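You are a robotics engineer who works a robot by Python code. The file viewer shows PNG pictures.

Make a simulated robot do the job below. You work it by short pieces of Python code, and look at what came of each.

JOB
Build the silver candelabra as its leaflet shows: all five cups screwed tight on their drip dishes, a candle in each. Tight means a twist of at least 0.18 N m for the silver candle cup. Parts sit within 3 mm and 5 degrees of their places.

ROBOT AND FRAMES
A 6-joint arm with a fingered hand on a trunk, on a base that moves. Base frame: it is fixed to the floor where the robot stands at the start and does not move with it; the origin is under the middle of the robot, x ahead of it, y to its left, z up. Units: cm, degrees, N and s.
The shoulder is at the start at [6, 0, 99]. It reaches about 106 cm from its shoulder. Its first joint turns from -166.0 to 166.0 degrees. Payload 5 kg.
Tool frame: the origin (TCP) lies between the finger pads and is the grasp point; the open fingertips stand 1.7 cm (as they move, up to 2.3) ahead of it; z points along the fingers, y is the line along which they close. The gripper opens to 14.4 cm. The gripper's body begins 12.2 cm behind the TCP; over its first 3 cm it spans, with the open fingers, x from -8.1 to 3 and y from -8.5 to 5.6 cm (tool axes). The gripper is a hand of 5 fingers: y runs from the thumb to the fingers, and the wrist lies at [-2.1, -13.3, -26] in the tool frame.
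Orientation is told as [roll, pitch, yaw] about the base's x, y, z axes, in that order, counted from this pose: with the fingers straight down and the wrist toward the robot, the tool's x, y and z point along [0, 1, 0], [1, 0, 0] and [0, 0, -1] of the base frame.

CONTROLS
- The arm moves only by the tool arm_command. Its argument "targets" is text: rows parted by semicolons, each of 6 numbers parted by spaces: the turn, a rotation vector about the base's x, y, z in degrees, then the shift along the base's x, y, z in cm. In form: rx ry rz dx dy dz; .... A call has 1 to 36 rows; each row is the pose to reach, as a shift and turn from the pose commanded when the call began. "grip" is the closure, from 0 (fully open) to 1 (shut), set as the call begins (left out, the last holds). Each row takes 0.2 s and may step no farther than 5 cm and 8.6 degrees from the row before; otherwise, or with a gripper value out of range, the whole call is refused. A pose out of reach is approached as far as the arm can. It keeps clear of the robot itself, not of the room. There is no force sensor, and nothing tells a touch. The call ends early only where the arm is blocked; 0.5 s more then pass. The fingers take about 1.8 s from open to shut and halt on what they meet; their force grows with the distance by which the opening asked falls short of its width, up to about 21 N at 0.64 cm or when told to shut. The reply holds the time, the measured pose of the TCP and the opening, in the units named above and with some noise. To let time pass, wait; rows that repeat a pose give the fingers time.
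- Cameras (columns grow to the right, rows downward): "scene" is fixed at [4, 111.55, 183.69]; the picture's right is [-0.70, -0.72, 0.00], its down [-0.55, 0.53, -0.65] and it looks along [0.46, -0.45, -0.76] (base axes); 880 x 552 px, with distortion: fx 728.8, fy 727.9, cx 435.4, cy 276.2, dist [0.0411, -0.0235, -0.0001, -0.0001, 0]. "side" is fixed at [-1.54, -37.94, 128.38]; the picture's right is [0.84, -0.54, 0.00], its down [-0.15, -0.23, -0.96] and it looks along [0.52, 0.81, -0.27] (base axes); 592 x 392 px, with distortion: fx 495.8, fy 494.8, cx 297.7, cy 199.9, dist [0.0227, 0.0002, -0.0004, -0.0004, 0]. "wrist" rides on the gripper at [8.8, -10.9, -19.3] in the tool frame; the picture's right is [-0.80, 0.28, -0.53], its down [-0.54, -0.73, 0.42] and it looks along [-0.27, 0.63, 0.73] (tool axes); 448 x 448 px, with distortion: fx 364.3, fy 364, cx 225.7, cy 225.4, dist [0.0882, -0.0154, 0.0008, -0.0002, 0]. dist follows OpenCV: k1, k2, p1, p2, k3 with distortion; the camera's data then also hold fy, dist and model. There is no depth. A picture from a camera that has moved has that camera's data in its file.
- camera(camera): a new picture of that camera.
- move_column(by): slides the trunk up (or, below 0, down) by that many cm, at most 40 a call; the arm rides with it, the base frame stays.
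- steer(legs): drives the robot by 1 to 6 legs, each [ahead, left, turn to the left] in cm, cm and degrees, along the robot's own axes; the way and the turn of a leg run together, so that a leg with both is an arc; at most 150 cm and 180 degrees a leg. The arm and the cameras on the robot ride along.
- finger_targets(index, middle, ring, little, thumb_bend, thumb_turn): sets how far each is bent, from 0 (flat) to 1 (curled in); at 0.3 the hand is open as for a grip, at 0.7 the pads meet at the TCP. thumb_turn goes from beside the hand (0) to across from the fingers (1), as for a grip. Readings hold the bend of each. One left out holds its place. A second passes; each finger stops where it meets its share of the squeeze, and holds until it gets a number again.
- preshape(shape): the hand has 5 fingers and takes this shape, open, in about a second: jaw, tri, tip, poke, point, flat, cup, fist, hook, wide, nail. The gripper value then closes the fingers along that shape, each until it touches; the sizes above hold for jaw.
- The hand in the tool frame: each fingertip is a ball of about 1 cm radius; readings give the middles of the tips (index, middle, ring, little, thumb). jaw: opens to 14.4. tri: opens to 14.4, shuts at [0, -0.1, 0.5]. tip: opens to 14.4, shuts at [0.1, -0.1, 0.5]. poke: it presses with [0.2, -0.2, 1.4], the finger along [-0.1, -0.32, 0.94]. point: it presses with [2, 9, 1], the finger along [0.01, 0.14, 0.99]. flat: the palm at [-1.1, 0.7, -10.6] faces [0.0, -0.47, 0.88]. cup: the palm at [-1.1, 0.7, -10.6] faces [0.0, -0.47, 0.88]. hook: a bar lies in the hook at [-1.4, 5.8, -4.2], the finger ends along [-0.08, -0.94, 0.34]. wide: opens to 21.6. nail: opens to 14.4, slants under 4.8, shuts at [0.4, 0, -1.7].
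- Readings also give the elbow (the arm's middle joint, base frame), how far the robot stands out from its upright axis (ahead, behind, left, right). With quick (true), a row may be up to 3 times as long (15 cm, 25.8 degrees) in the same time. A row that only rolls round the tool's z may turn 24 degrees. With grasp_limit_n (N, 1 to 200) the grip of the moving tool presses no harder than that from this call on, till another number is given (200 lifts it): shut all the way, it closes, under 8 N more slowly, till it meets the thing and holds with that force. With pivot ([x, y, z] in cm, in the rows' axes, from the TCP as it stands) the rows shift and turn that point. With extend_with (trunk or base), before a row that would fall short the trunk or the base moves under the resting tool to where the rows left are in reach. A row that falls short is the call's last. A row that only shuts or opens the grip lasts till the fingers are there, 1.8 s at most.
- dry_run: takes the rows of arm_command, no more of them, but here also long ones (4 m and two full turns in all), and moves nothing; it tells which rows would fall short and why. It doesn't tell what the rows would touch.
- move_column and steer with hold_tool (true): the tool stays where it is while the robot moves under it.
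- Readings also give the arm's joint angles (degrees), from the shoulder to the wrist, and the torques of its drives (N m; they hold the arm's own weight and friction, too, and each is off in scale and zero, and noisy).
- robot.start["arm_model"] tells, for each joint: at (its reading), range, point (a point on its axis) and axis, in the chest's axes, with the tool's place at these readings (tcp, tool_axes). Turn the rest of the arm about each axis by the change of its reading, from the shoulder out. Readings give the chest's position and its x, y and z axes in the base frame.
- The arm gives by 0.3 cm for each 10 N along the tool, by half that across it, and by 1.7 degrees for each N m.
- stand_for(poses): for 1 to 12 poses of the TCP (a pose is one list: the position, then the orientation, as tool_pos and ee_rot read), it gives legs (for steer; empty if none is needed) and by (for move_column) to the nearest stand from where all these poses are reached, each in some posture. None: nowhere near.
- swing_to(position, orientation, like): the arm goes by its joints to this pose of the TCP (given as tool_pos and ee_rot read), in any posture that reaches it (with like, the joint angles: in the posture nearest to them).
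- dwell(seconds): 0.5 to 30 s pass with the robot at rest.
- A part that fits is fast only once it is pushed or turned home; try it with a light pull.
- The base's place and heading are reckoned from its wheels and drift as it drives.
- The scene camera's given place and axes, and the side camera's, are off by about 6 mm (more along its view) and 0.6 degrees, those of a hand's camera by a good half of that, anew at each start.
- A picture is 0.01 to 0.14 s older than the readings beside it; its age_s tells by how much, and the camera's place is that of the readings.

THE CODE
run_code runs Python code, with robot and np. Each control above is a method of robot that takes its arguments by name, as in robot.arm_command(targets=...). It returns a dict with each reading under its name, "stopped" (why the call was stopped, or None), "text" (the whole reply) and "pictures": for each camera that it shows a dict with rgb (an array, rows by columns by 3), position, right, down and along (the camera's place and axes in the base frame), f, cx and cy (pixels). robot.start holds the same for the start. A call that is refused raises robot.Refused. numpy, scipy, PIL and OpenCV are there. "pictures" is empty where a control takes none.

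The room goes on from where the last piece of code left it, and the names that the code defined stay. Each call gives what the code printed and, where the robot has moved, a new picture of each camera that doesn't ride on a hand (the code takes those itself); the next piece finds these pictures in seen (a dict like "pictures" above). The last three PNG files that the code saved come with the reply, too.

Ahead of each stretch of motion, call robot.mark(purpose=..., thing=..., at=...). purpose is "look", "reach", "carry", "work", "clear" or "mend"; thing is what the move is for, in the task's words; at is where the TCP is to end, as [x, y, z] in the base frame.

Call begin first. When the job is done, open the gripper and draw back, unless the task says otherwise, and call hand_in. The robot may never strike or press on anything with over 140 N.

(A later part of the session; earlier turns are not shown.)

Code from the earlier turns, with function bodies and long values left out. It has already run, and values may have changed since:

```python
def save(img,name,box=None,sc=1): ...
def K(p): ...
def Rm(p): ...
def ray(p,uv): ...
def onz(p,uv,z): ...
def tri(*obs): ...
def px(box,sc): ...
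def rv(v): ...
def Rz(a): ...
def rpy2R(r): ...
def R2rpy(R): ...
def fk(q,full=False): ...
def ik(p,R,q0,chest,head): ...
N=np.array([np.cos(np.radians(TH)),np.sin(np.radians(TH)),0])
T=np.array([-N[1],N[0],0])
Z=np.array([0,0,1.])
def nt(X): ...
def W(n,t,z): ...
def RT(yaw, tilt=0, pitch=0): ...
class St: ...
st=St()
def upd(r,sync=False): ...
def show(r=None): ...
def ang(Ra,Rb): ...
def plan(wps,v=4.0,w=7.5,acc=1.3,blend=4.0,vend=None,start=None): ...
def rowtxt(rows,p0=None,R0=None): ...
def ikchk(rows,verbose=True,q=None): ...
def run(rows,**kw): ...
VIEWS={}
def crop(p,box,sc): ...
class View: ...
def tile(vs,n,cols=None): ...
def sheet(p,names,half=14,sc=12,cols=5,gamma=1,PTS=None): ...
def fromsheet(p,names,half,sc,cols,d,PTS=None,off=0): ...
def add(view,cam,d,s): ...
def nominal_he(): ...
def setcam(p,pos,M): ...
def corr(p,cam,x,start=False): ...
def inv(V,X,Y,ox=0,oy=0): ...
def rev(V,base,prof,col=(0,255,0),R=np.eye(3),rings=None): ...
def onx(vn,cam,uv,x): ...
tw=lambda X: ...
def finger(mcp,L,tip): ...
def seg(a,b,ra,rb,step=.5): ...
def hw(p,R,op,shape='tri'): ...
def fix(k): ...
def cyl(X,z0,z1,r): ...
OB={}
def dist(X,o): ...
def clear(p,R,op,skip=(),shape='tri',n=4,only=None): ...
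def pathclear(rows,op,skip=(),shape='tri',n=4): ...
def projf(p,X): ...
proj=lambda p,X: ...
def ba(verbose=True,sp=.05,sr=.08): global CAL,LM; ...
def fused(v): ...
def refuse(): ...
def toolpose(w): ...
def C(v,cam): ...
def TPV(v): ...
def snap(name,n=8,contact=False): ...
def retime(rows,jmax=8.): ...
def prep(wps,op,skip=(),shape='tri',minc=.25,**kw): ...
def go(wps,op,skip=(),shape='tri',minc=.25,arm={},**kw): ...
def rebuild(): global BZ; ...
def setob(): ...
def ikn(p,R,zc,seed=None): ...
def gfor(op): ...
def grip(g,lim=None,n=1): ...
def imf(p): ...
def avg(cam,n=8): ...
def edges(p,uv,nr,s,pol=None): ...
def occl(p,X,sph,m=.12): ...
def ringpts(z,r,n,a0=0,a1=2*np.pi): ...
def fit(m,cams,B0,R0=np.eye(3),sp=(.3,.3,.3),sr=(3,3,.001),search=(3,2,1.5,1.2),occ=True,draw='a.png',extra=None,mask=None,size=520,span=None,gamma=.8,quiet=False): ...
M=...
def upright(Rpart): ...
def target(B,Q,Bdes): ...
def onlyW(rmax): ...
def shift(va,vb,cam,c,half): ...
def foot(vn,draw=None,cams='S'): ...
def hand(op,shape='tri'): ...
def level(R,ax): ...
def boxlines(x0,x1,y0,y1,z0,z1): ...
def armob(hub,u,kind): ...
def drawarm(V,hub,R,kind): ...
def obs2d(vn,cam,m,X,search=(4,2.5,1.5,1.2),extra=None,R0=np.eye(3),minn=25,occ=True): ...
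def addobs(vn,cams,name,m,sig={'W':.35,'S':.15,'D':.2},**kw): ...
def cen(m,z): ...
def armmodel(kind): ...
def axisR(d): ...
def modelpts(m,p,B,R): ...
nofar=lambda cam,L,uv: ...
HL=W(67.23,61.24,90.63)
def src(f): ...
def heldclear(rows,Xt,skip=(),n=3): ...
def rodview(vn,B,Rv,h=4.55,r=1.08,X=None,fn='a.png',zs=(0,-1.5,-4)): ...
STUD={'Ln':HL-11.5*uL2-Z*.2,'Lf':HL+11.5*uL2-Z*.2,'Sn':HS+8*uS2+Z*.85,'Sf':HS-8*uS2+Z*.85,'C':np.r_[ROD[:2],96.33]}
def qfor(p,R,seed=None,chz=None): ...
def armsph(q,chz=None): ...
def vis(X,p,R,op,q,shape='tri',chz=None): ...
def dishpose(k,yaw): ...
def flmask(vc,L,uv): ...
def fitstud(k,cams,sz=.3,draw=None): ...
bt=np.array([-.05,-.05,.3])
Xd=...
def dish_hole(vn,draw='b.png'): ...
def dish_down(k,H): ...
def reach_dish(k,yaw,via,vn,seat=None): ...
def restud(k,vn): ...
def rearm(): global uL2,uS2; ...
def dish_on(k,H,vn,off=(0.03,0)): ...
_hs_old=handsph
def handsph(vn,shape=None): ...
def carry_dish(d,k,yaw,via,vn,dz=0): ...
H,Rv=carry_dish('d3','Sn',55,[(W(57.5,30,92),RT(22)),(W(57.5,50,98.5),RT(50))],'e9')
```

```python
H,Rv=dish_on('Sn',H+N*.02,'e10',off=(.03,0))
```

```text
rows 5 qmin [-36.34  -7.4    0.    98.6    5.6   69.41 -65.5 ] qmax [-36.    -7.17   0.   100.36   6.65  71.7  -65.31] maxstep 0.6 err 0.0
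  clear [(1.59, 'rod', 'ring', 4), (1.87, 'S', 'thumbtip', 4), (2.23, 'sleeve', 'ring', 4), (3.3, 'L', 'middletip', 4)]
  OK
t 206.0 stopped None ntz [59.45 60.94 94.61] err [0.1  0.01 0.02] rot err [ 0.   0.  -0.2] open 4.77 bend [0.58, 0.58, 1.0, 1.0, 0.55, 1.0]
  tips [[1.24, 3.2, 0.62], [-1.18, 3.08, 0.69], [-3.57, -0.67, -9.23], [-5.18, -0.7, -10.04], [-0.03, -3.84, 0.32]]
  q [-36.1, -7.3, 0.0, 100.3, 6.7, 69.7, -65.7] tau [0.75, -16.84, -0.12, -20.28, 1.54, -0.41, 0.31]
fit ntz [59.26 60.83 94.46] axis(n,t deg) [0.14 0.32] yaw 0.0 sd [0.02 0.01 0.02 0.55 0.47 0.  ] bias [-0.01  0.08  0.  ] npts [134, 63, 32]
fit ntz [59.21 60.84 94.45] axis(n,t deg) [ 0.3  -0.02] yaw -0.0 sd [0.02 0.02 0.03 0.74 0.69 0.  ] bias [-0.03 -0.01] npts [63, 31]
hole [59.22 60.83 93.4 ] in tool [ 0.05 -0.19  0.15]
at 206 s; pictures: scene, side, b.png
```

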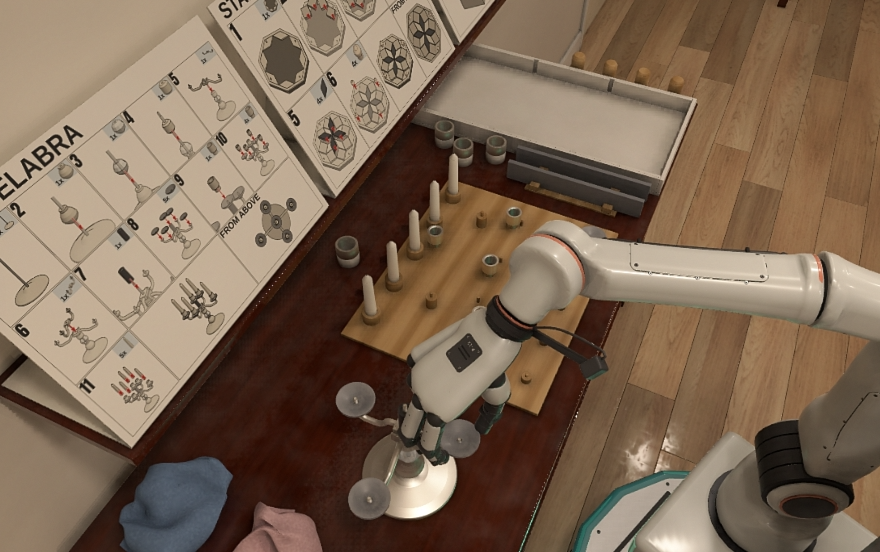

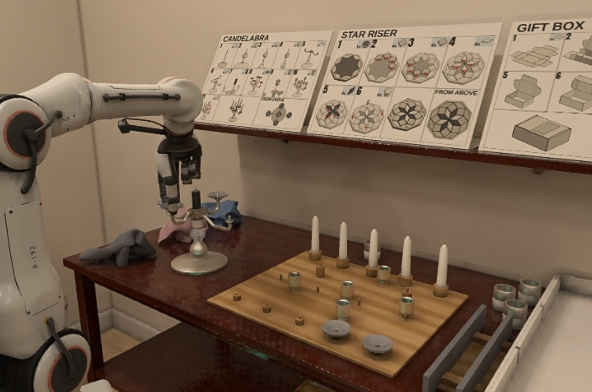

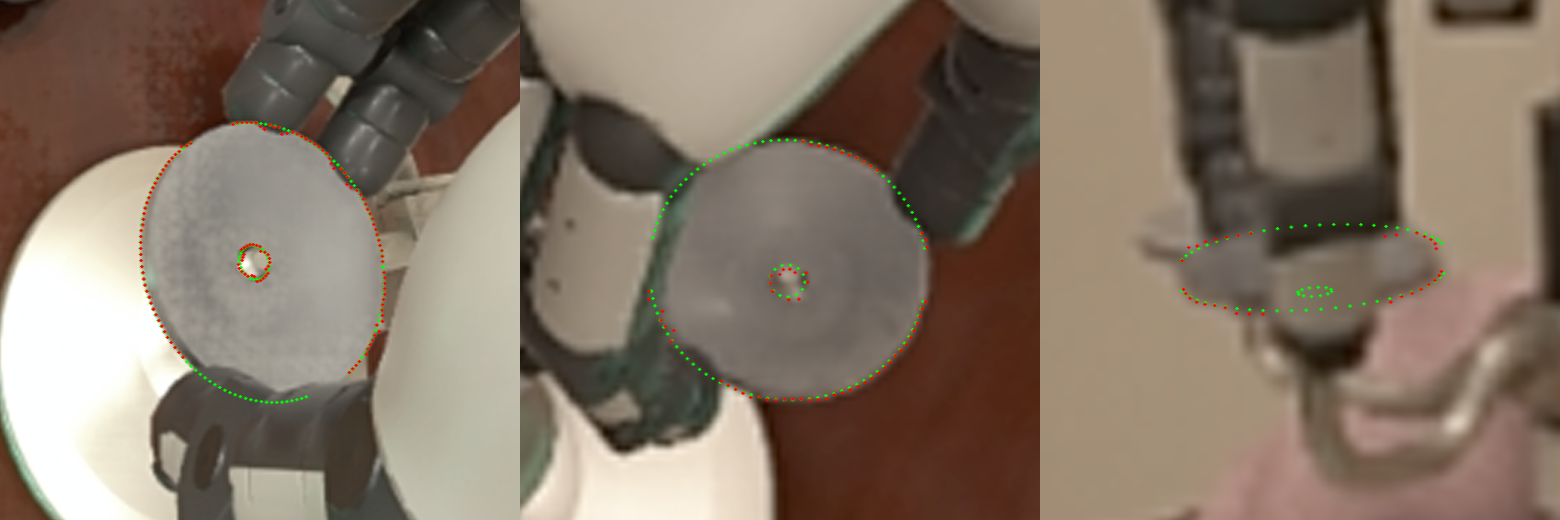

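```python
dish_down('Sn',H)
reach_dish('d4',10,[(st.pc+Z*4.5,st.Rc),(W(57.5,48,98),RT(48))],'e11','Sn')
restud('Ln','e11')
```

```text
rows 3 qmin [-36.33  -7.3    0.   100.3    6.7   68.43 -65.7 ] qmax [-36.1   -7.24   0.   101.29   7.22  69.7  -65.52] maxstep 0.6 err 0.0
  clear [(1.19, 'rod', 'ring', 2), (1.57, 'S', 'thumbtip', 2), (1.64, 'sleeve', 'ring', 2), (2.81, 'L', 'middletip', 2)]
  OK
t 207.1 stopped None ntz [59.48 60.98 93.89] err [ 0.13  0.05 -0.06] rot err [ 0.08 -0.06 -0.2 ] open 4.77 bend [0.58, 0.58, 1.0, 1.0, 0.55, 1.0]
  tips [[1.24, 3.2, 0.62], [-1.18, 3.08, 0.69], [-3.57, -0.67, -9.23], [-5.18, -0.7, -10.04], [-0.03, -3.84, 0.32]]
  q [-36.0, -7.4, 0.0, 101.2, 7.3, 68.7, -65.9] tau [0.52, -16.37, -0.13, -19.81, 1.46, -0.42, 0.27]
t 208.8 stopped None ntz [59.6  60.88 94.14] err [ 0.25 -0.05  0.09] rot err [ 0.08 -0.06 -0.2 ] open 6.86 bend [0.51, 0.5, 0.95, 0.96, 0.51, 1.0]
  tips [[1.36, 4.39, 0.61], [-1.21, 4.55, 0.51], [-3.44, -0.95, -7.93], [-5.21, -1.16, -8.78], [0.01, -4.62, 0.35]]
  q [-35.9, -7.4, 0.0, 101.0, 7.2, 68.9, -65.9] tau [0.93, -16.12, -0.01, -20.04, 1.48, -0.32, 0.26]
rows 21 qmin [-36.34 -16.28   0.    95.76   3.7   58.69 -92.87] qmax [ 25.42   0.16   0.   113.85  24.2   80.62 -65.12] maxstep 5.5 err 0.01
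  clear [(-1.37, 'cupC', 'index', 20), (0.74, 'd4', 'thumbtip', 20), (0.77, 'dishSn', 'thumbtip', 0), (1.15, 'board', 'middletip', 20)]
  NOT OK
Traceback (most recent call last):
  File "code101", line 2, in <module>
    reach_dish('d4',10,[(st.pc+Z*4.5,st.Rc),(W(57.5,48,98),RT(48))],'e11','Sn')
    ~~~~~~~~~~^^^^^^^^^^^^^^^^^^^^^^^^^^^^^^^^^^^^^^^^^^^^^^^^^^^^^^^^^^^^^^^^^
  File "code95", line 12, in reach_dish
    go(wps,7.0,blend=3,minc=.2); snap(vn); tp,R=TPV(vn)
    ~~^^^^^^^^^^^^^^^^^^^^^^^^^
  File "code20", line 39, in go
    if not ok: raise RuntimeError('path refused by my guard')
               ^^^^^^^^^^^^^^^^^^^^^^^^^^^^^^^^^^^^^^^^^^^^^^
RuntimeError: path refused by my guard
at 209 s; pictures: scene, side
```

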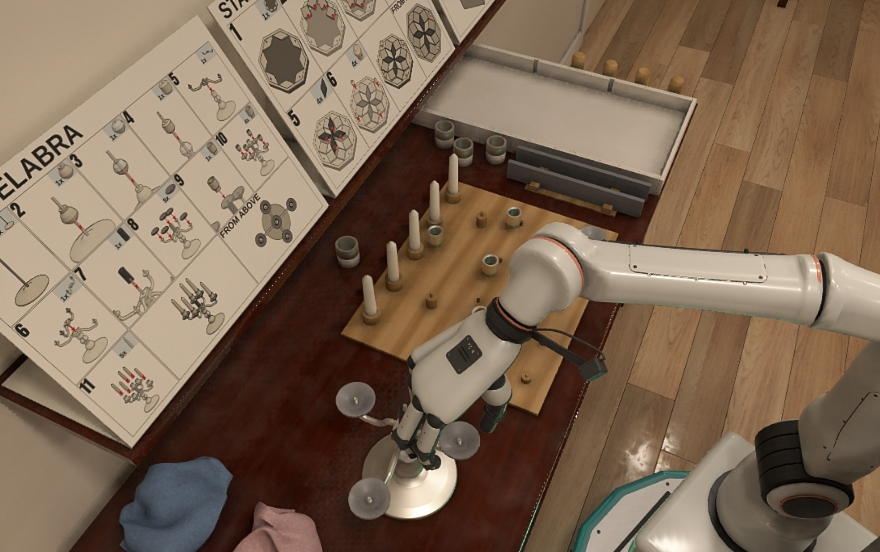

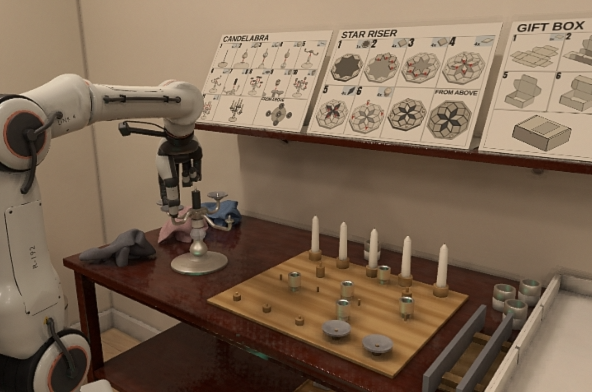

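```python
for d in('d4','d5'):
    for yaw in(-45,-35,-25,-15,0,10,45,55,65,75,90):
        pg,Rg=dishpose(d,yaw); q=qfor(pg,Rg)
        print(d,yaw,None if q is None else np.round(q[[0,4,5,6]]),clear(pg,Rg,6.8,skip=(d,'board','table'),n=3))
```

```text
d4 -45 [ 10. -27.  36.  19.] [(0.92, 'd5', 'middle'), (3.41, 'cupC', 'indextip'), (8.45, 'cupD', 'index')]
d4 -35 [ 13. -11.  33.  -5.] [(1.98, 'd5', 'middletip'), (2.61, 'cupC', 'indextip'), (8.2, 'cupD', 'index')]
d4 -25 [ 17.   5.  35. -31.] [(1.81, 'cupC', 'indextip'), (2.89, 'd5', 'middletip'), (7.63, 'cupD', 'middle')]
d4 -15 [ 20.  16.  40. -53.] [(0.81, 'cupC', 'index'), (3.69, 'd5', 'middletip'), (7.25, 'cupD', 'middle')]
d4 0 [ 24.  24.  51. -79.] [(-0.72, 'cupC', 'index'), (4.55, 'd5', 'ring'), (7.44, 'cupD', 'middle')]
d4 10 [ 25.  24.  59. -93.] [(-1.29, 'cupC', 'index'), (4.83, 'd5', 'ring'), (7.32, 'peg3', 'middle')]
d4 45 [  27.   13.   88. -130.] [(-1.39, 'cupC', 'middle'), (2.65, 'd5', 'thumbtip'), (6.62, 'cupB', 'middle')]
d4 55 [  26.    8.   96. -140.] [(-0.21, 'cupC', 'middle'), (1.86, 'd5', 'thumbtip'), (7.12, 'cupB', 'middle')]
d4 65 [  25.    2.  104. -150.] [(0.95, 'cupC', 'middletip'), (1.16, 'd5', 'thumbtip'), (7.94, 'cupB', 'middle')]
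d4 75 [  24.   -4.  112. -160.] [(0.64, 'd5', 'thumbtip'), (1.91, 'cupC', 'middletip'), (8.65, 'cupB', 'little')]
d4 90 [  21.  -15.  123. -176.] [(0.3, 'd5', 'thumbtip'), (2.52, 'cupC', 'ring'), (8.15, 'cupB', 'little')]
d5 -45 [ 20. -15.  34.   1.] [(2.39, 'd4', 'thumbtip'), (2.42, 'rack', 'middle'), (9.31, 'peg4', 'index')]
d5 -35 [ 23.   1.  34. -24.] [(3.03, 'rack', 'middle'), (3.2, 'd4', 'thumbtip'), (8.46, 'cupD', 'index')]
d5 -25 [ 26.  13.  38. -47.] [(3.81, 'rack', 'middle'), (4.02, 'd4', 'thumbtip'), (7.69, 'cupD', 'index')]
d5 -15 [ 29.  20.  45. -66.] [(4.5, 'rack', 'little'), (4.8, 'd4', 'thumbtip'), (7.14, 'cupD', 'index')]
d5 0 [ 31.  23.  57. -88.] [(4.84, 'rack', 'little'), (5.06, 'd4', 'indextip'), (6.74, 'cupD', 'middle')]
d5 10 [  32.   22.   66. -100.] [(4.27, 'd4', 'indextip'), (5.26, 'rack', 'little'), (6.14, 'cupD', 'middle')]
d5 45 [  33.    8.   96. -136.] [(1.41, 'd4', 'indextip'), (4.43, 'rack', 'thumbtip'), (4.53, 'cupC', 'index')]
d5 55 [  32.    2.  105. -146.] [(0.57, 'd4', 'indextip'), (3.91, 'rack', 'thumbtip'), (4.35, 'cupC', 'middle')]
d5 65 [  31.   -5.  114. -156.] [(-0.03, 'd4', 'indextip'), (3.52, 'rack', 'thumbtip'), (3.76, 'cupC', 'middle')]
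d5 75 [  29.  -12.  123. -168.] [(-0.27, 'd4', 'indextip'), (3.25, 'rack', 'thumbtip'), (3.6, 'cupC', 'middle')]
d5 90 [  27.  -26.  137. -187.] [(-0.44, 'd4', 'middletip'), (3.1, 'rack', 'thumbtip'), (4.24, 'cupC', 'middle')]
at 209 s; pictures: none, as the robot has not moved
```

```python
reach_dish('d4',-20,[(st.pc+Z*4.5,st.Rc),(W(57.5,48,98),RT(42))],'e11','Sn')
restud('Ln','e11')
```

```text
rows 21 qmin [-36.34 -20.44   0.    95.97   3.42  36.83 -67.84] qmax [ 18.58  -7.02   0.   122.13  11.54  76.56 -40.49] maxstep 5.0 err 0.01
  clear [(0.77, 'dishSn', 'thumbtip', 0), (0.78, 'd4', 'thumbtip', 20), (1.15, 'board', 'middletip', 20), (1.35, 'cupC', 'indextip', 19)]
  OK
t 213.5 stopped None ntz [57.61 10.93 79.5 ] err [-0.01 -0.12  0.  ] rot err [0.38 0.18 0.3 ] open 6.87 bend [0.51, 0.5, 0.95, 0.96, 0.51, 1.0]
  tips [[1.36, 4.39, 0.61], [-1.21, 4.55, 0.51], [-3.53, -0.96, -7.82], [-5.21, -1.16, -8.78], [0.01, -4.62, 0.35]]
  q [19.1, -7.4, 0.0, 121.5, 12.3, 37.8, -44.0] tau [0.83, -15.62, -0.05, -19.88, 0.91, -1.06, 0.26]
fit ntz [57.51 11.04 79.25] axis(n,t deg) [-0.21  0.28] yaw 0.0 sd [0.01 0.01 0.02 0.47 0.49 0.  ] bias [-0.12 -0.1   0.02] npts [151, 64, 68]
in tool [ 0.04 -0.13  0.31]
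fit ntz [59.23 60.75 93.8 ] axis(n,t deg) [-0.03 -0.44] yaw -0.0 sd [0.02 0.02 0.03 0.93 0.9  0.  ] bias [-0.1   0.01] npts [107, 49]
seat [59.21 60.77 93.73]
fit ntz [67.76 49.74 90.47] axis(n,t deg) [ 0. -0.] yaw -0.0 sd [0.03 0.03 0.   0.   0.   0.  ] bias [-0.37] npts [34]
Ln moved [ 0.02  0.   -0.  ]
at 213 s; pictures: scene, side, b.png, a.png
```

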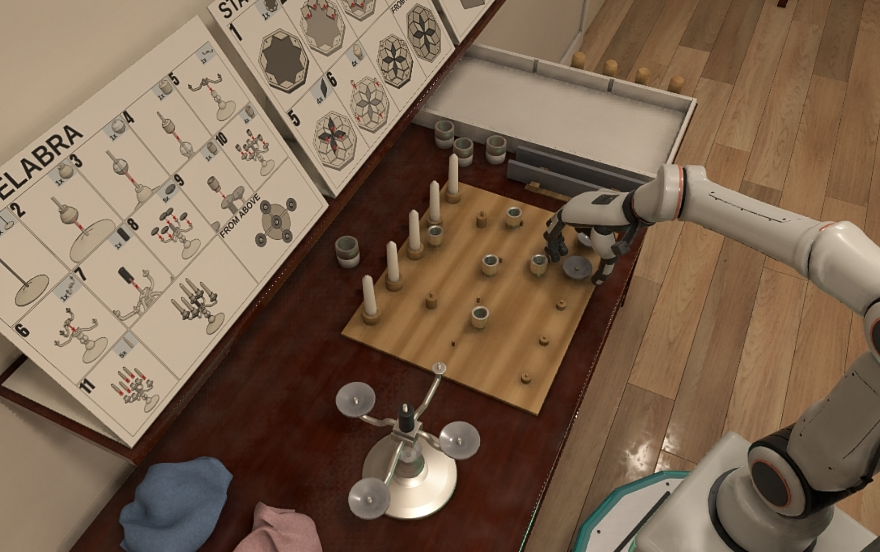

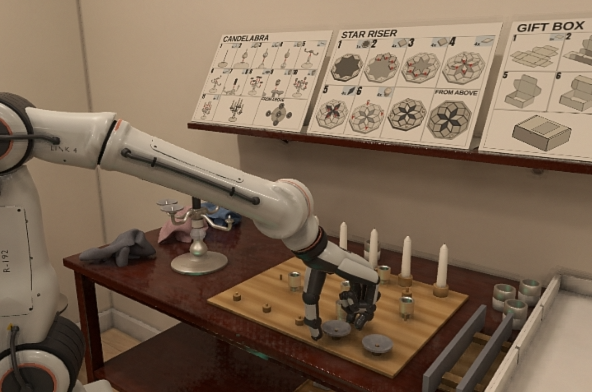

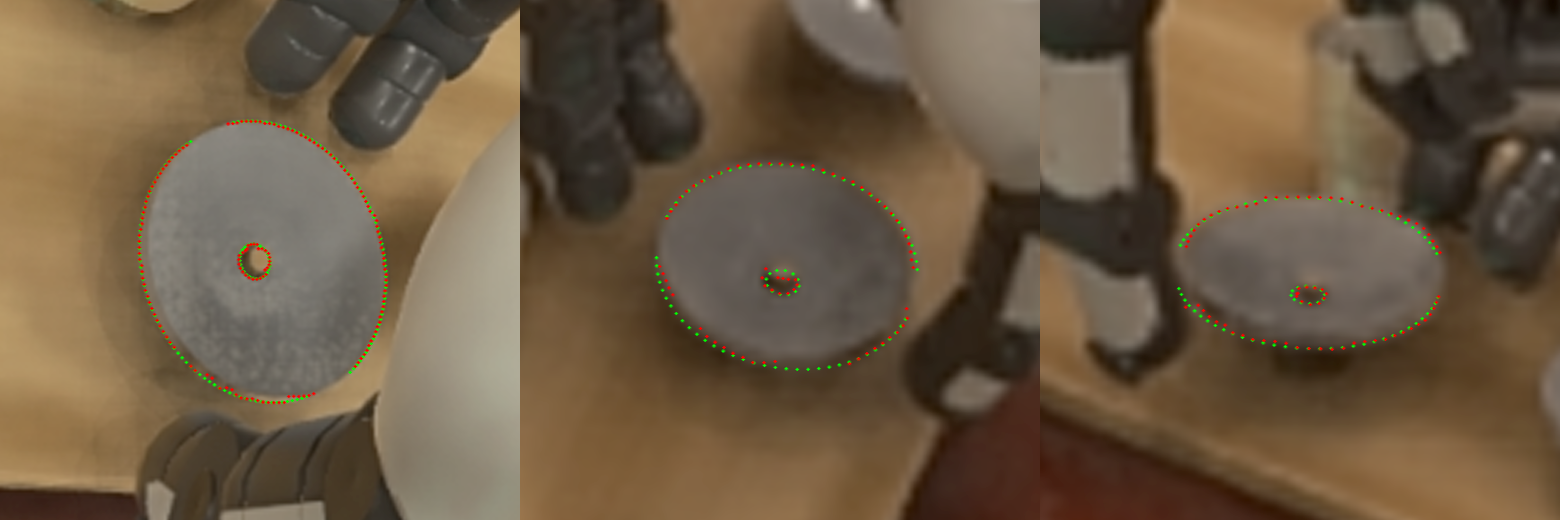

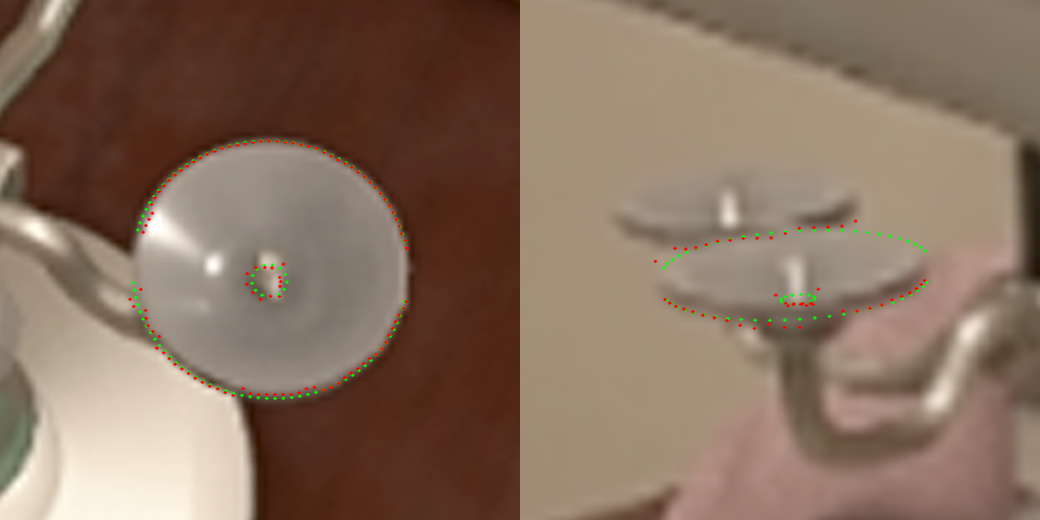

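```python
uL2=(STUD['Lf']-STUD['Ln']); uL2=HL-STUD['Ln']; uL2[2]=0; uL2/=np.linalg.norm(uL2); uS2=Rz(90.3)@uL2; rearm()
H,Rv=carry_dish('d4','Ln',5,[(W(59,17,88),RT(-17)),(W(66,38,96),RT(0))],'e12'); print(nt(STUD['Ln']))
```

```text
t 214.8 stopped None ntz [57.61 10.92 79.52] err [-0.01 -0.13  0.02] rot err [0.38 0.18 0.3 ] open 5.05 bend [0.56, 0.57, 0.96, 0.97, 0.55, 1.0]
  tips [[1.2, 3.4, 0.59], [-1.17, 3.43, 0.43], [-3.51, -0.96, -8.11], [-5.1, -1.15, -8.98], [-0.03, -3.76, 0.41]]
  q [19.1, -7.4, 0.0, 121.5, 12.3, 37.8, -44.0] tau [0.62, -16.05, -0.1, -19.51, 0.87, -1.09, 0.29]
rows 18 qmin [-32.9  -15.18   0.    97.37 -22.52  37.8  -44.  ] qmax [ 19.1   -6.11   0.   121.5   12.3   61.41  -4.61] maxstep 4.9 err 0.01
  clear [(1.31, 'cupC', 'index', 0), (1.95, 'board', 'middletip', 0), (2.5, 'table', 'middletip', 0), (2.59, 'L', 'thumbtip', 17)]
  OK
[(0.64, 'L', 17), (2.91, 'cupC', 2), (3.21, 'd5', 0)]
t 219.0 stopped None ntz [67.84 49.75 93.6 ] err [ 0.03 -0.04 -0.12] rot err [ 0.17  0.32 -0.  ] open 4.88 bend [0.57, 0.57, 1.0, 1.0, 0.56, 1.0]
  tips [[1.2, 3.4, 0.59], [-1.12, 3.32, 0.52], [-3.6, -0.75, -9.32], [-5.26, -0.75, -10.01], [-0.03, -3.76, 0.41]]
  q [-32.3, -6.3, 0.0, 100.5, -21.0, 57.6, -5.6] tau [0.49, -17.83, 0.01, -20.38, -0.25, -1.64, 0.36]
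fit ntz [67.74 49.8  93.28] axis(n,t deg) [-0.35 -0.01] yaw 0.0 sd [0.02 0.01 0.03 0.64 0.57 0.  ] bias [-0.02 -0.09 -0.14] npts [137, 86, 43]
fit ntz [67.7  49.79 93.26] axis(n,t deg) [-0.61 -0.11] yaw 0.0 sd [0.03 0.02 0.03 0.66 0.7  0.  ] bias [-0.09 -0.14] npts [88, 44]
hole [67.73 49.79 92.22] in tool [ 0.01 -0.1   0.37]
[67.76 49.74 90.47]
at 219 s; pictures: scene, side, b.png
```

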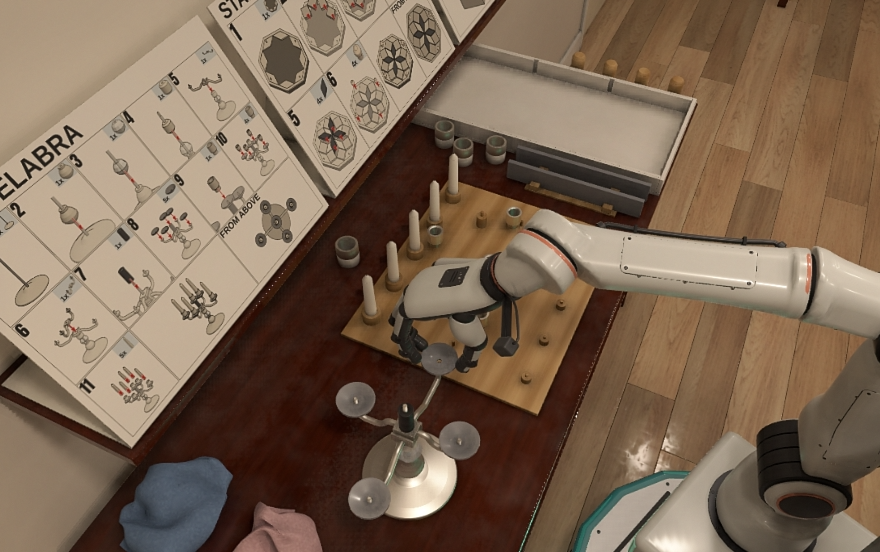

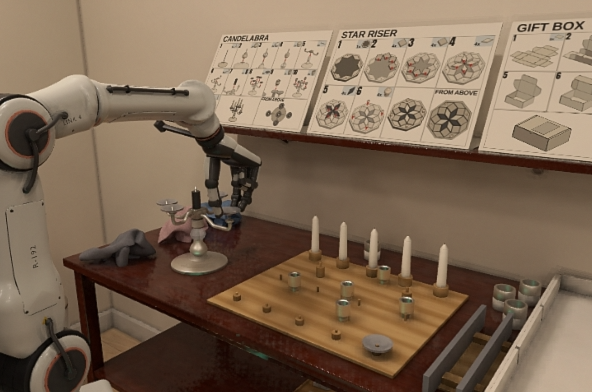

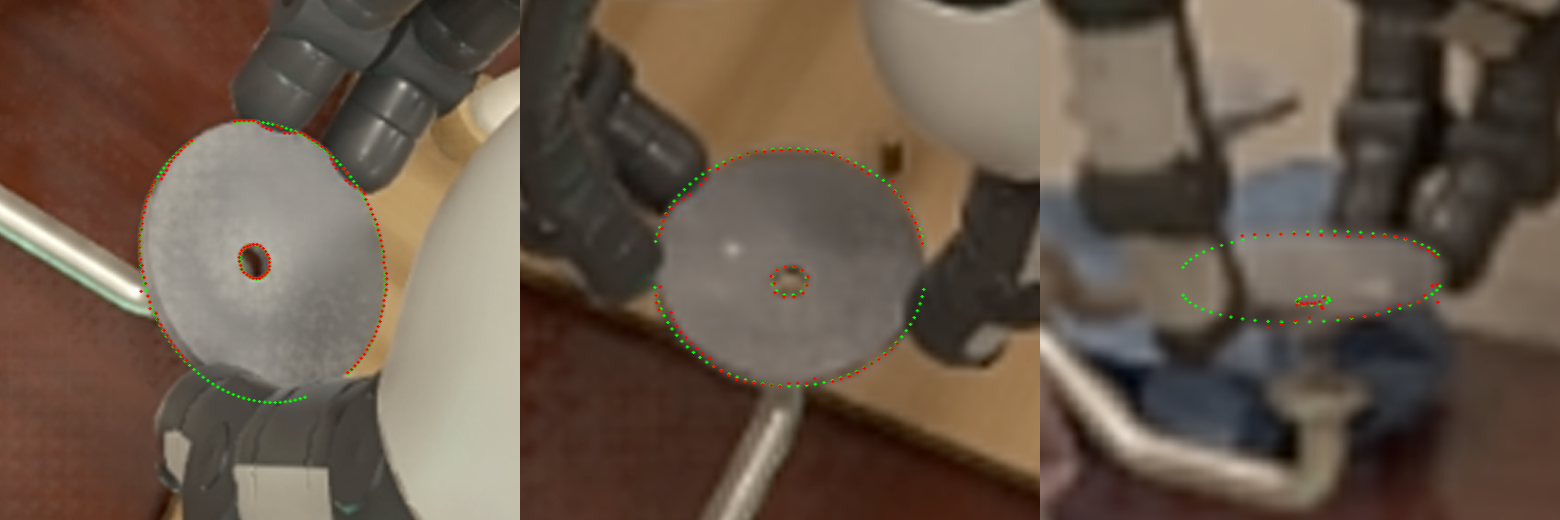

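```python
H,Rv=dish_on('Ln',H,'e13',off=(.01,0))
```

```text
rows 4 qmin [-32.79  -6.3    0.   100.5  -21.66  55.61  -5.6 ] qmax [-32.3   -6.24   0.   102.07 -21.    57.6   -3.97] maxstep 1.1 err 0.01
  clear [(1.99, 'L', 'thumbtip', 3), (6.59, 'dishSf', 'index', 3), (8.01, 'dishSn', 'thumb', 3), (8.29, 'S', 'indextip', 3)]
  OK
t 220.0 stopped None ntz [67.92 49.73 92.51] err [ 0.06 -0.01 -0.16] rot err [ 0.17  0.32 -0.  ] open 4.88 bend [0.57, 0.57, 1.0, 1.0, 0.56, 1.0]
  tips [[1.2, 3.4, 0.59], [-1.12, 3.32, 0.52], [-3.6, -0.75, -9.32], [-5.26, -0.75, -10.01], [-0.03, -3.76, 0.41]]
  q [-32.3, -6.2, 0.0, 102.0, -20.5, 55.8, -4.9] tau [0.3, -17.96, -0.08, -20.64, -0.29, -1.64, 0.36]
fit ntz [67.78 49.72 92.16] axis(n,t deg) [-0.98  0.66] yaw 0.0 sd [0.02 0.01 0.03 0.69 0.66 0.  ] bias [-0.17 -0.18 -0.29] npts [129, 85, 44]
fit ntz [67.73 49.76 92.16] axis(n,t deg) [-1.72  0.82] yaw 0.0 sd [0.02 0.02 0.03 0.62 0.97 0.  ] bias [-0.19 -0.3 ] npts [88, 45]
hole [67.78 49.73 91.11] in tool [ 0.02 -0.09  0.39]
at 220 s; pictures: scene, side, b.png
```

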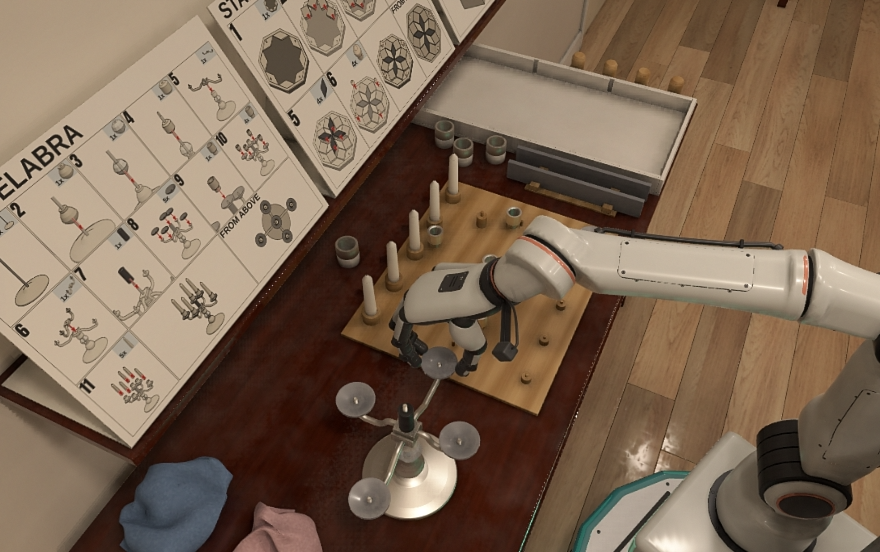

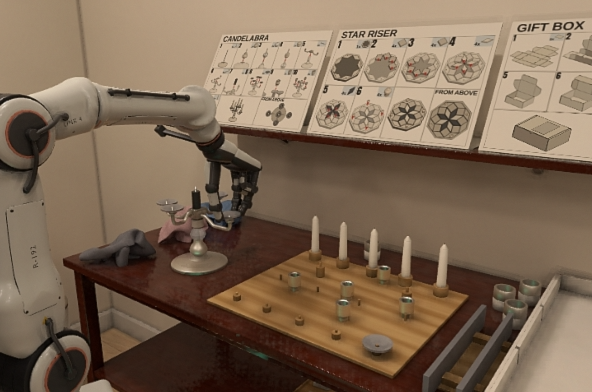

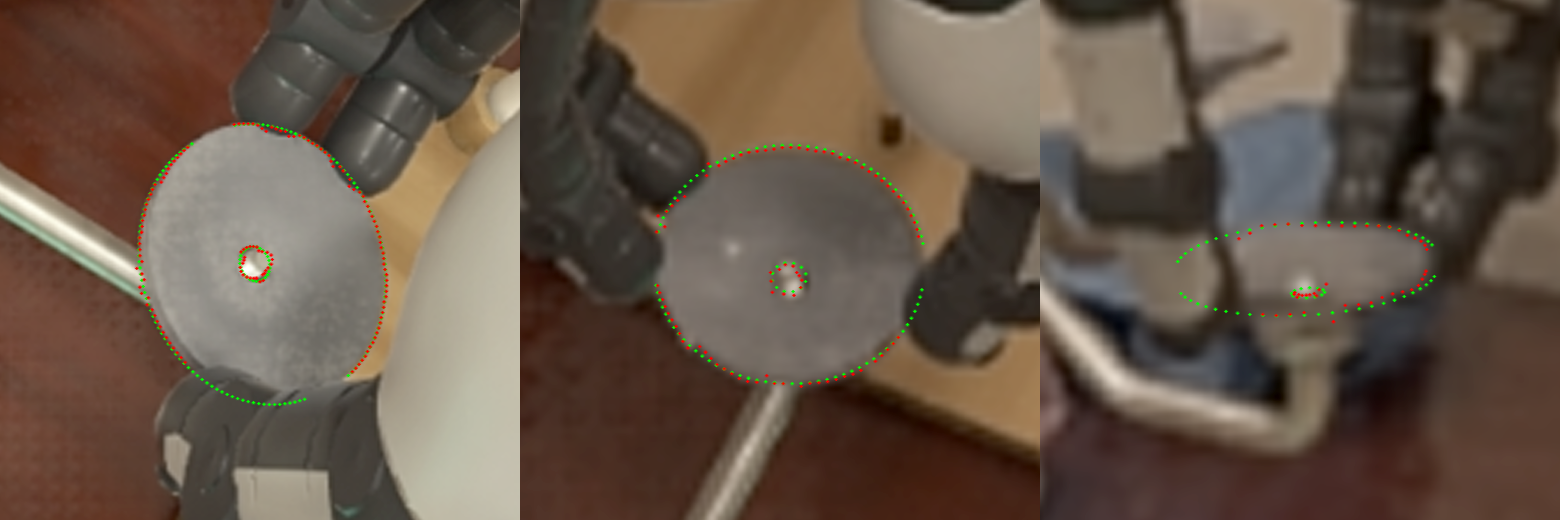

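```python
dish_down('Ln',H)
reach_dish('d5',0,[(st.pc+Z*4.2,st.Rc),(W(65,38,96),RT(4))],'e14','Ln')
M['rodtop']=dict(circles=[(0,1.09,'far')],hulls=[dict(prof=[(-4.5,1.08),(-.1,1.08)],keep=(-4.2,-.4))])
X=fit(M['rodtop'],[('e14','S'),('e11','S'),('e11','D'),('e13','D'),('e12','D'),('e7','D')],STUD['C'],sr=(1,1,.001),draw='c.png',span=1)[0]
```

```text
rows 2 qmin [-32.79  -6.26   0.   102.   -21.29  54.71  -4.9 ] qmax [-32.3   -6.2    0.   102.83 -20.5   55.8   -3.58] maxstep 1.1 err 0.01
  clear [(1.68, 'L', 'thumbtip', 1), (6.54, 'dishSf', 'index', 1), (7.93, 'dishSn', 'thumb', 1), (8.28, 'S', 'indextip', 0)]
  OK
t 220.9 stopped None ntz [67.84 49.73 92.04] err [-0.02 -0.01 -0.09] rot err [ 0.17  0.32 -0.  ] open 4.88 bend [0.57, 0.57, 1.0, 1.0, 0.56, 1.0]
  tips [[1.2, 3.4, 0.59], [-1.12, 3.32, 0.52], [-3.6, -0.75, -9.32], [-5.26, -0.75, -10.01], [-0.03, -3.76, 0.41]]
  q [-32.2, -6.2, 0.0, 102.7, -20.3, 54.9, -4.6] tau [0.16, -17.68, -0.14, -20.61, -0.24, -1.7, 0.34]
t 222.6 stopped None ntz [67.77 49.67 92.15] err [-0.09 -0.07 -0.08] rot err [ 0.17  0.32 -0.  ] open 6.98 bend [0.5, 0.51, 0.95, 0.96, 0.51, 1.0]
  tips [[1.3, 4.58, 0.54], [-1.22, 4.46, 0.49], [-3.49, -0.98, -7.9], [-5.1, -1.2, -8.84], [0.07, -4.62, 0.34]]
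  q [-32.1, -6.2, 0.0, 102.5, -20.3, 55.1, -4.8] tau [0.88, -16.92, -0.07, -20.76, -0.11, -1.54, 0.25]
rows 20 qmin [-32.79 -13.16   0.    98.2  -22.21  55.1  -87.65] qmax [ 31.38   7.14   0.   107.77  23.34  65.41  -4.27] maxstep 7.0 err 0.01
  clear [(0.75, 'd5', 'thumbtip', 19), (1.07, 'dishLn', 'thumbtip', 0), (1.15, 'board', 'middletip', 19), (1.7, 'table', 'middletip', 19)]
  OK
t 227.1 stopped None ntz [57.76  2.09 79.41] err [ 0.02 -0.16 -0.09] rot err [ 0.1 -0.1  0.1] open 6.98 bend [0.5, 0.51, 0.95, 0.96, 0.51, 1.0]
  tips [[1.23, 4.54, 0.51], [-1.22, 4.46, 0.49], [-3.45, -0.93, -7.74], [-5.12, -1.17, -8.72], [0.07, -4.62, 0.34]]
  q [31.6, 7.7, 0.0, 105.2, 23.5, 57.3, -88.1] tau [0.84, -21.52, 0.0, -19.19, 1.78, 0.35, 0.26]
fit ntz [57.59  2.18 79.32] axis(n,t deg) [-0.21 -0.03] yaw 0.0 sd [0.02 0.01 0.03 0.46 0.49 0.  ] bias [-0.12 -0.11  0.05] npts [153, 64, 50]
in tool [ 0.03 -0.17  0.13]
fit ntz [67.67 49.84 91.75] axis(n,t deg) [-0.81  2.44] yaw -0.0 sd [0.03 0.02 0.03 1.1  1.01 0.  ] bias [-0.56 -0.05] npts [85, 50]
seat [67.76 49.74 91.54]
fit ntz [67.14 61.17 96.15] axis(n,t deg) [-1.41 -0.13] yaw 0.0 sd [0.04 0.03 0.04 0.77 0.79 0.  ] bias [-0.09 -0.11  0.01  0.01  0.    0.01] npts [31, 32, 1, 32, 32, 32]
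at 227 s; pictures: scene, side, b.png, a.png, c.png
```

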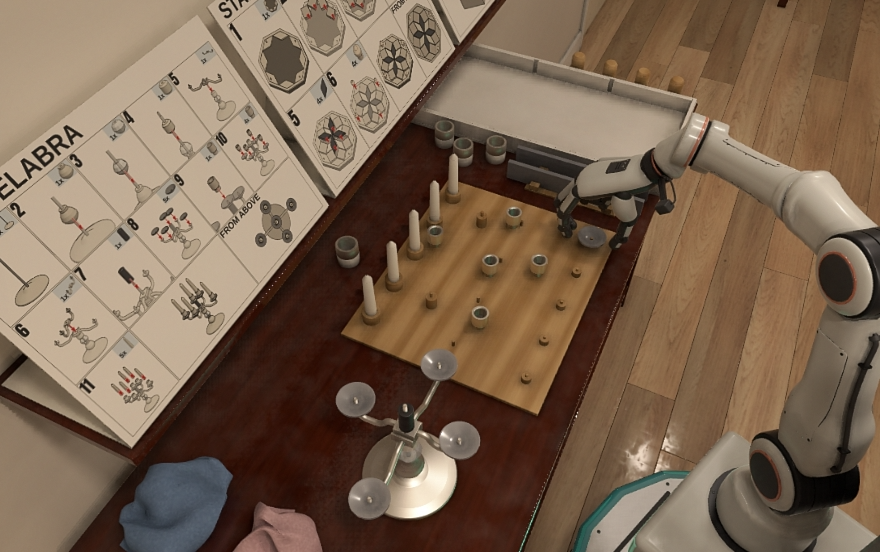

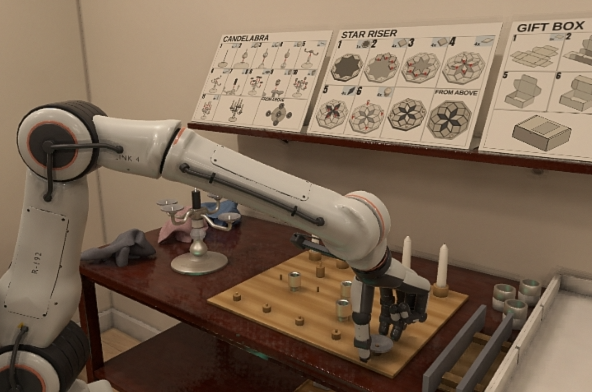

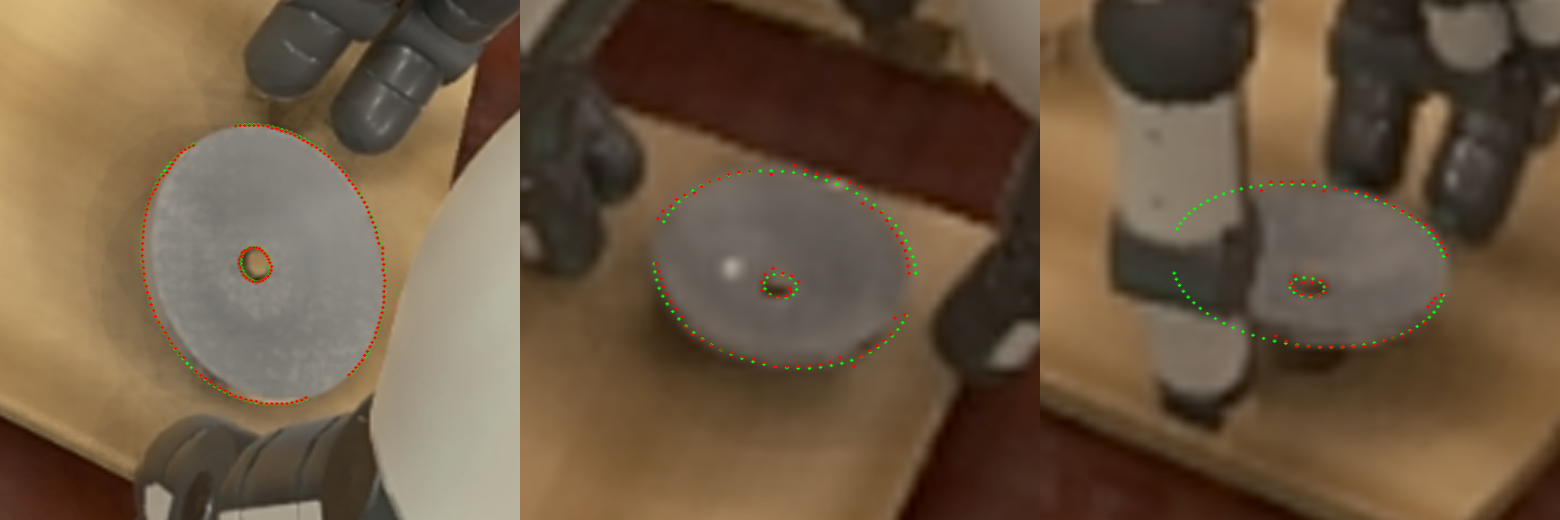

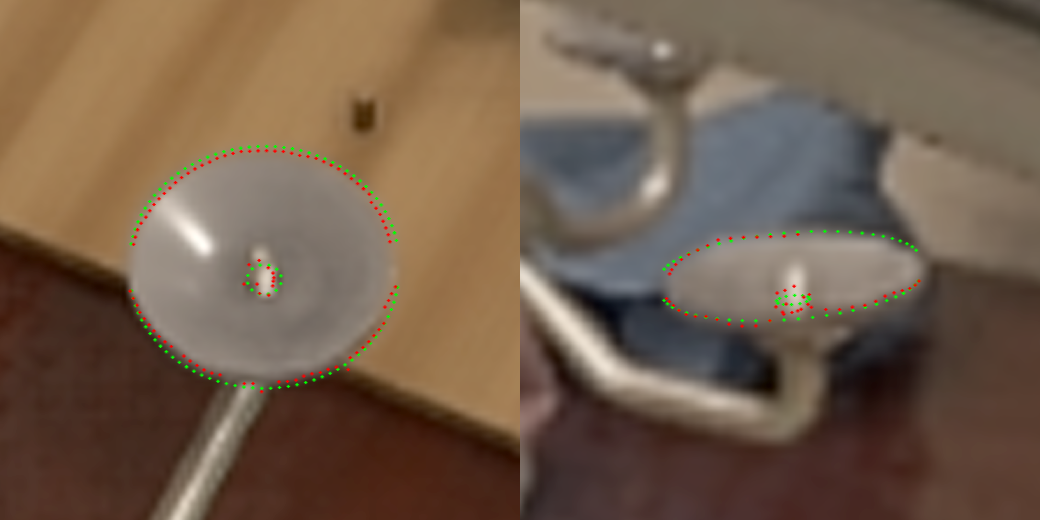

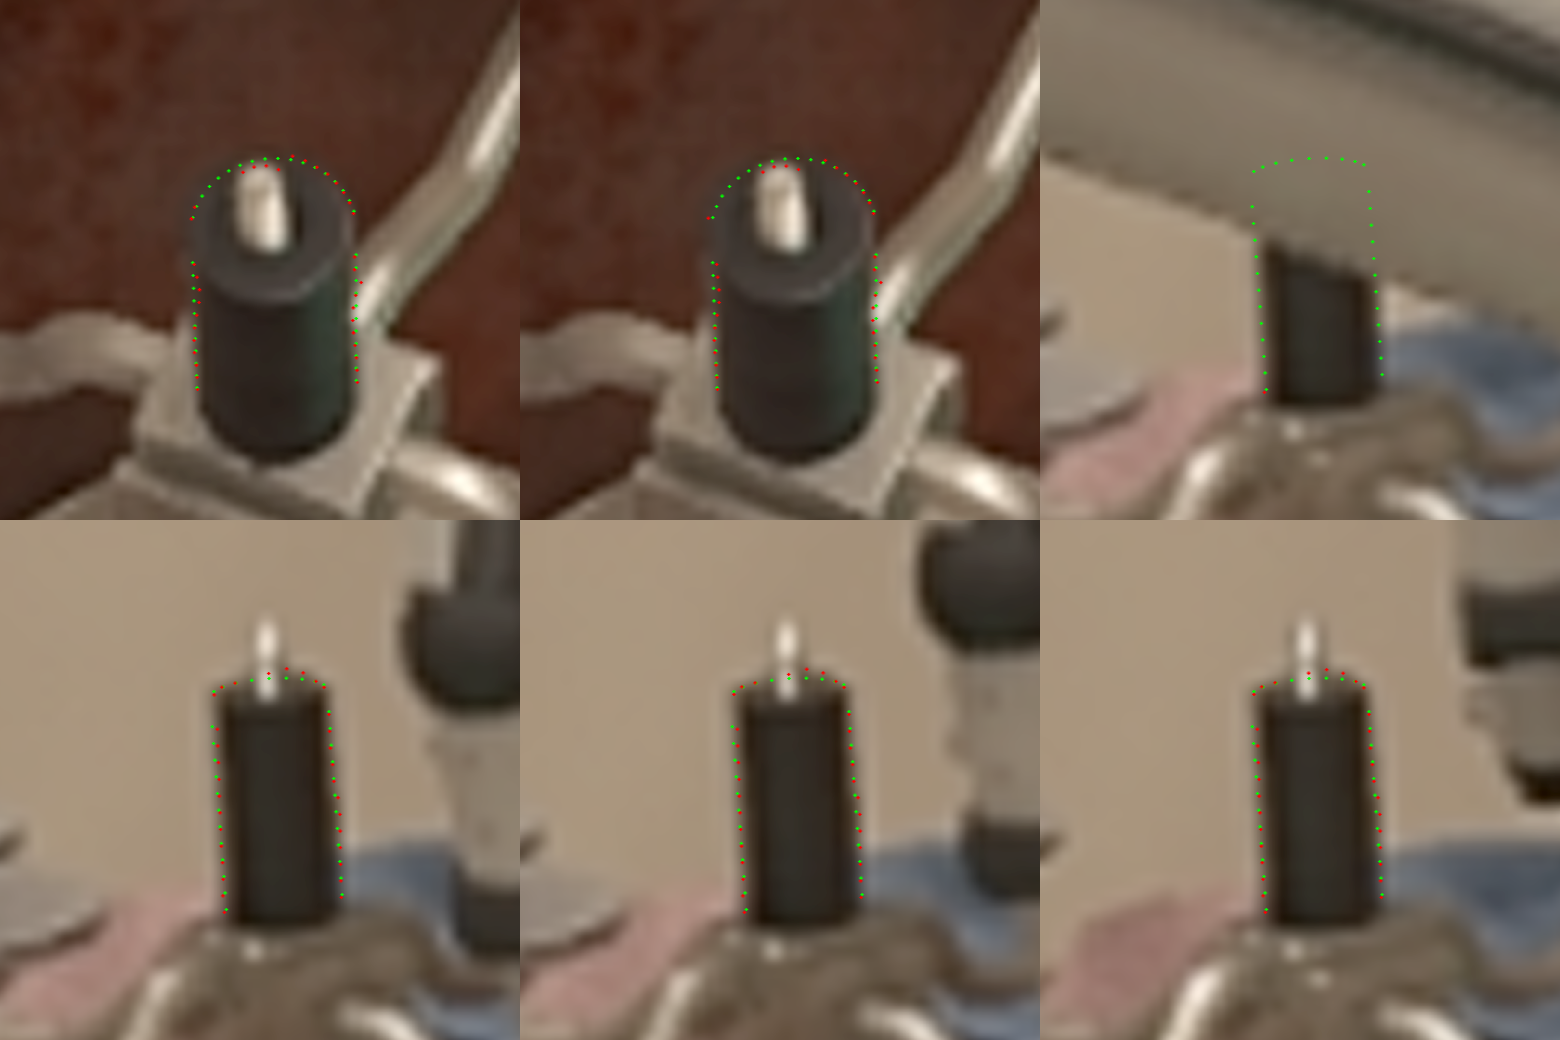

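```python
STUD['C']=W(67.22,61.24,96.3)
H,Rv=carry_dish('d5','C',10,[(W(58.5,9,89),RT(1)),(W(65.5,48,102),RT(8))],'e15'); print(nt(STUD['C']))
vs=[]
for c,h,sc in(('S',22,13.6),('D',18,16.6)):
    V=View(C('e15',c),center=proj(C('e15',c),H),half=h,sc=sc,gamma=.8); V.circ(H,.35,(255,0,0)); V.circ(STUD['C']+Z*1.3,.25); V.circ(STUD['C'],.3); vs.append(V)
tile(vs,'a.png')
```

```text
t 228.4 stopped None ntz [57.83  2.12 79.53] err [ 0.09 -0.13  0.03] rot err [ 0.1 -0.1  0.1] open 4.92 bend [0.56, 0.57, 0.96, 0.98, 0.56, 1.0]
  tips [[1.2, 3.35, 0.6], [-1.2, 3.32, 0.6], [-3.49, -1.0, -8.2], [-5.08, -1.07, -9.09], [0.0, -3.71, 0.45]]
  q [31.6, 7.6, 0.0, 105.3, 23.5, 57.3, -88.2] tau [0.59, -21.51, 0.04, -18.92, 1.86, 0.29, 0.28]
rows 23 qmin [-46.11 -14.37   0.    82.31 -31.2   57.3  -88.2 ] qmax [ 31.6    7.6    0.   106.51  23.5   73.08   0.13] maxstep 6.3 err 0.01
  clear [(1.97, 'board', 'middletip', 0), (2.52, 'table', 'middletip', 0), (2.53, 'rod', 'thumbtip', 22), (2.71, 'sleeve', 'thumbtip', 22)]
  OK
[(0.54, 'rod', 22), (1.8, 'sleeve', 22), (5.6, 'dishSf', 22)]
t 234.2 stopped None ntz [67.28 61.15 99.4 ] err [ 0.02 -0.15 -0.15] rot err [ 0.26  0.25 -0.2 ] open 4.9 bend [0.57, 0.57, 1.0, 1.0, 0.56, 1.0]
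  tips [[1.22, 3.35, 0.66], [-1.18, 3.3, 0.44], [-3.49, -0.61, -9.31], [-5.22, -0.78, -10.0], [0.09, -3.76, 0.33]]
  q [-45.5, -0.3, 0.0, 86.0, -29.7, 69.1, -0.5] tau [0.04, -19.27, -0.13, -20.87, -0.57, -1.54, 0.35]
fit ntz [67.15 61.24 99.37] axis(n,t deg) [ 1.02 -0.21] yaw 0.0 sd [0.02 0.01 0.03 0.59 0.48 0.  ] bias [-0.02 -0.2  -0.01] npts [139, 97, 37]
fit ntz [67.12 61.26 99.36] axis(n,t deg) [ 0.8  -0.79] yaw -0.0 sd [0.02 0.02 0.04 0.89 0.57 0.  ] bias [-0.11 -0.  ] npts [99, 39]
hole [67.12 61.26 98.31] in tool [ 0.06 -0.1   0.14]
[67.22 61.24 96.3 ]
at 234 s; pictures: scene, side, b.png, a.png
```

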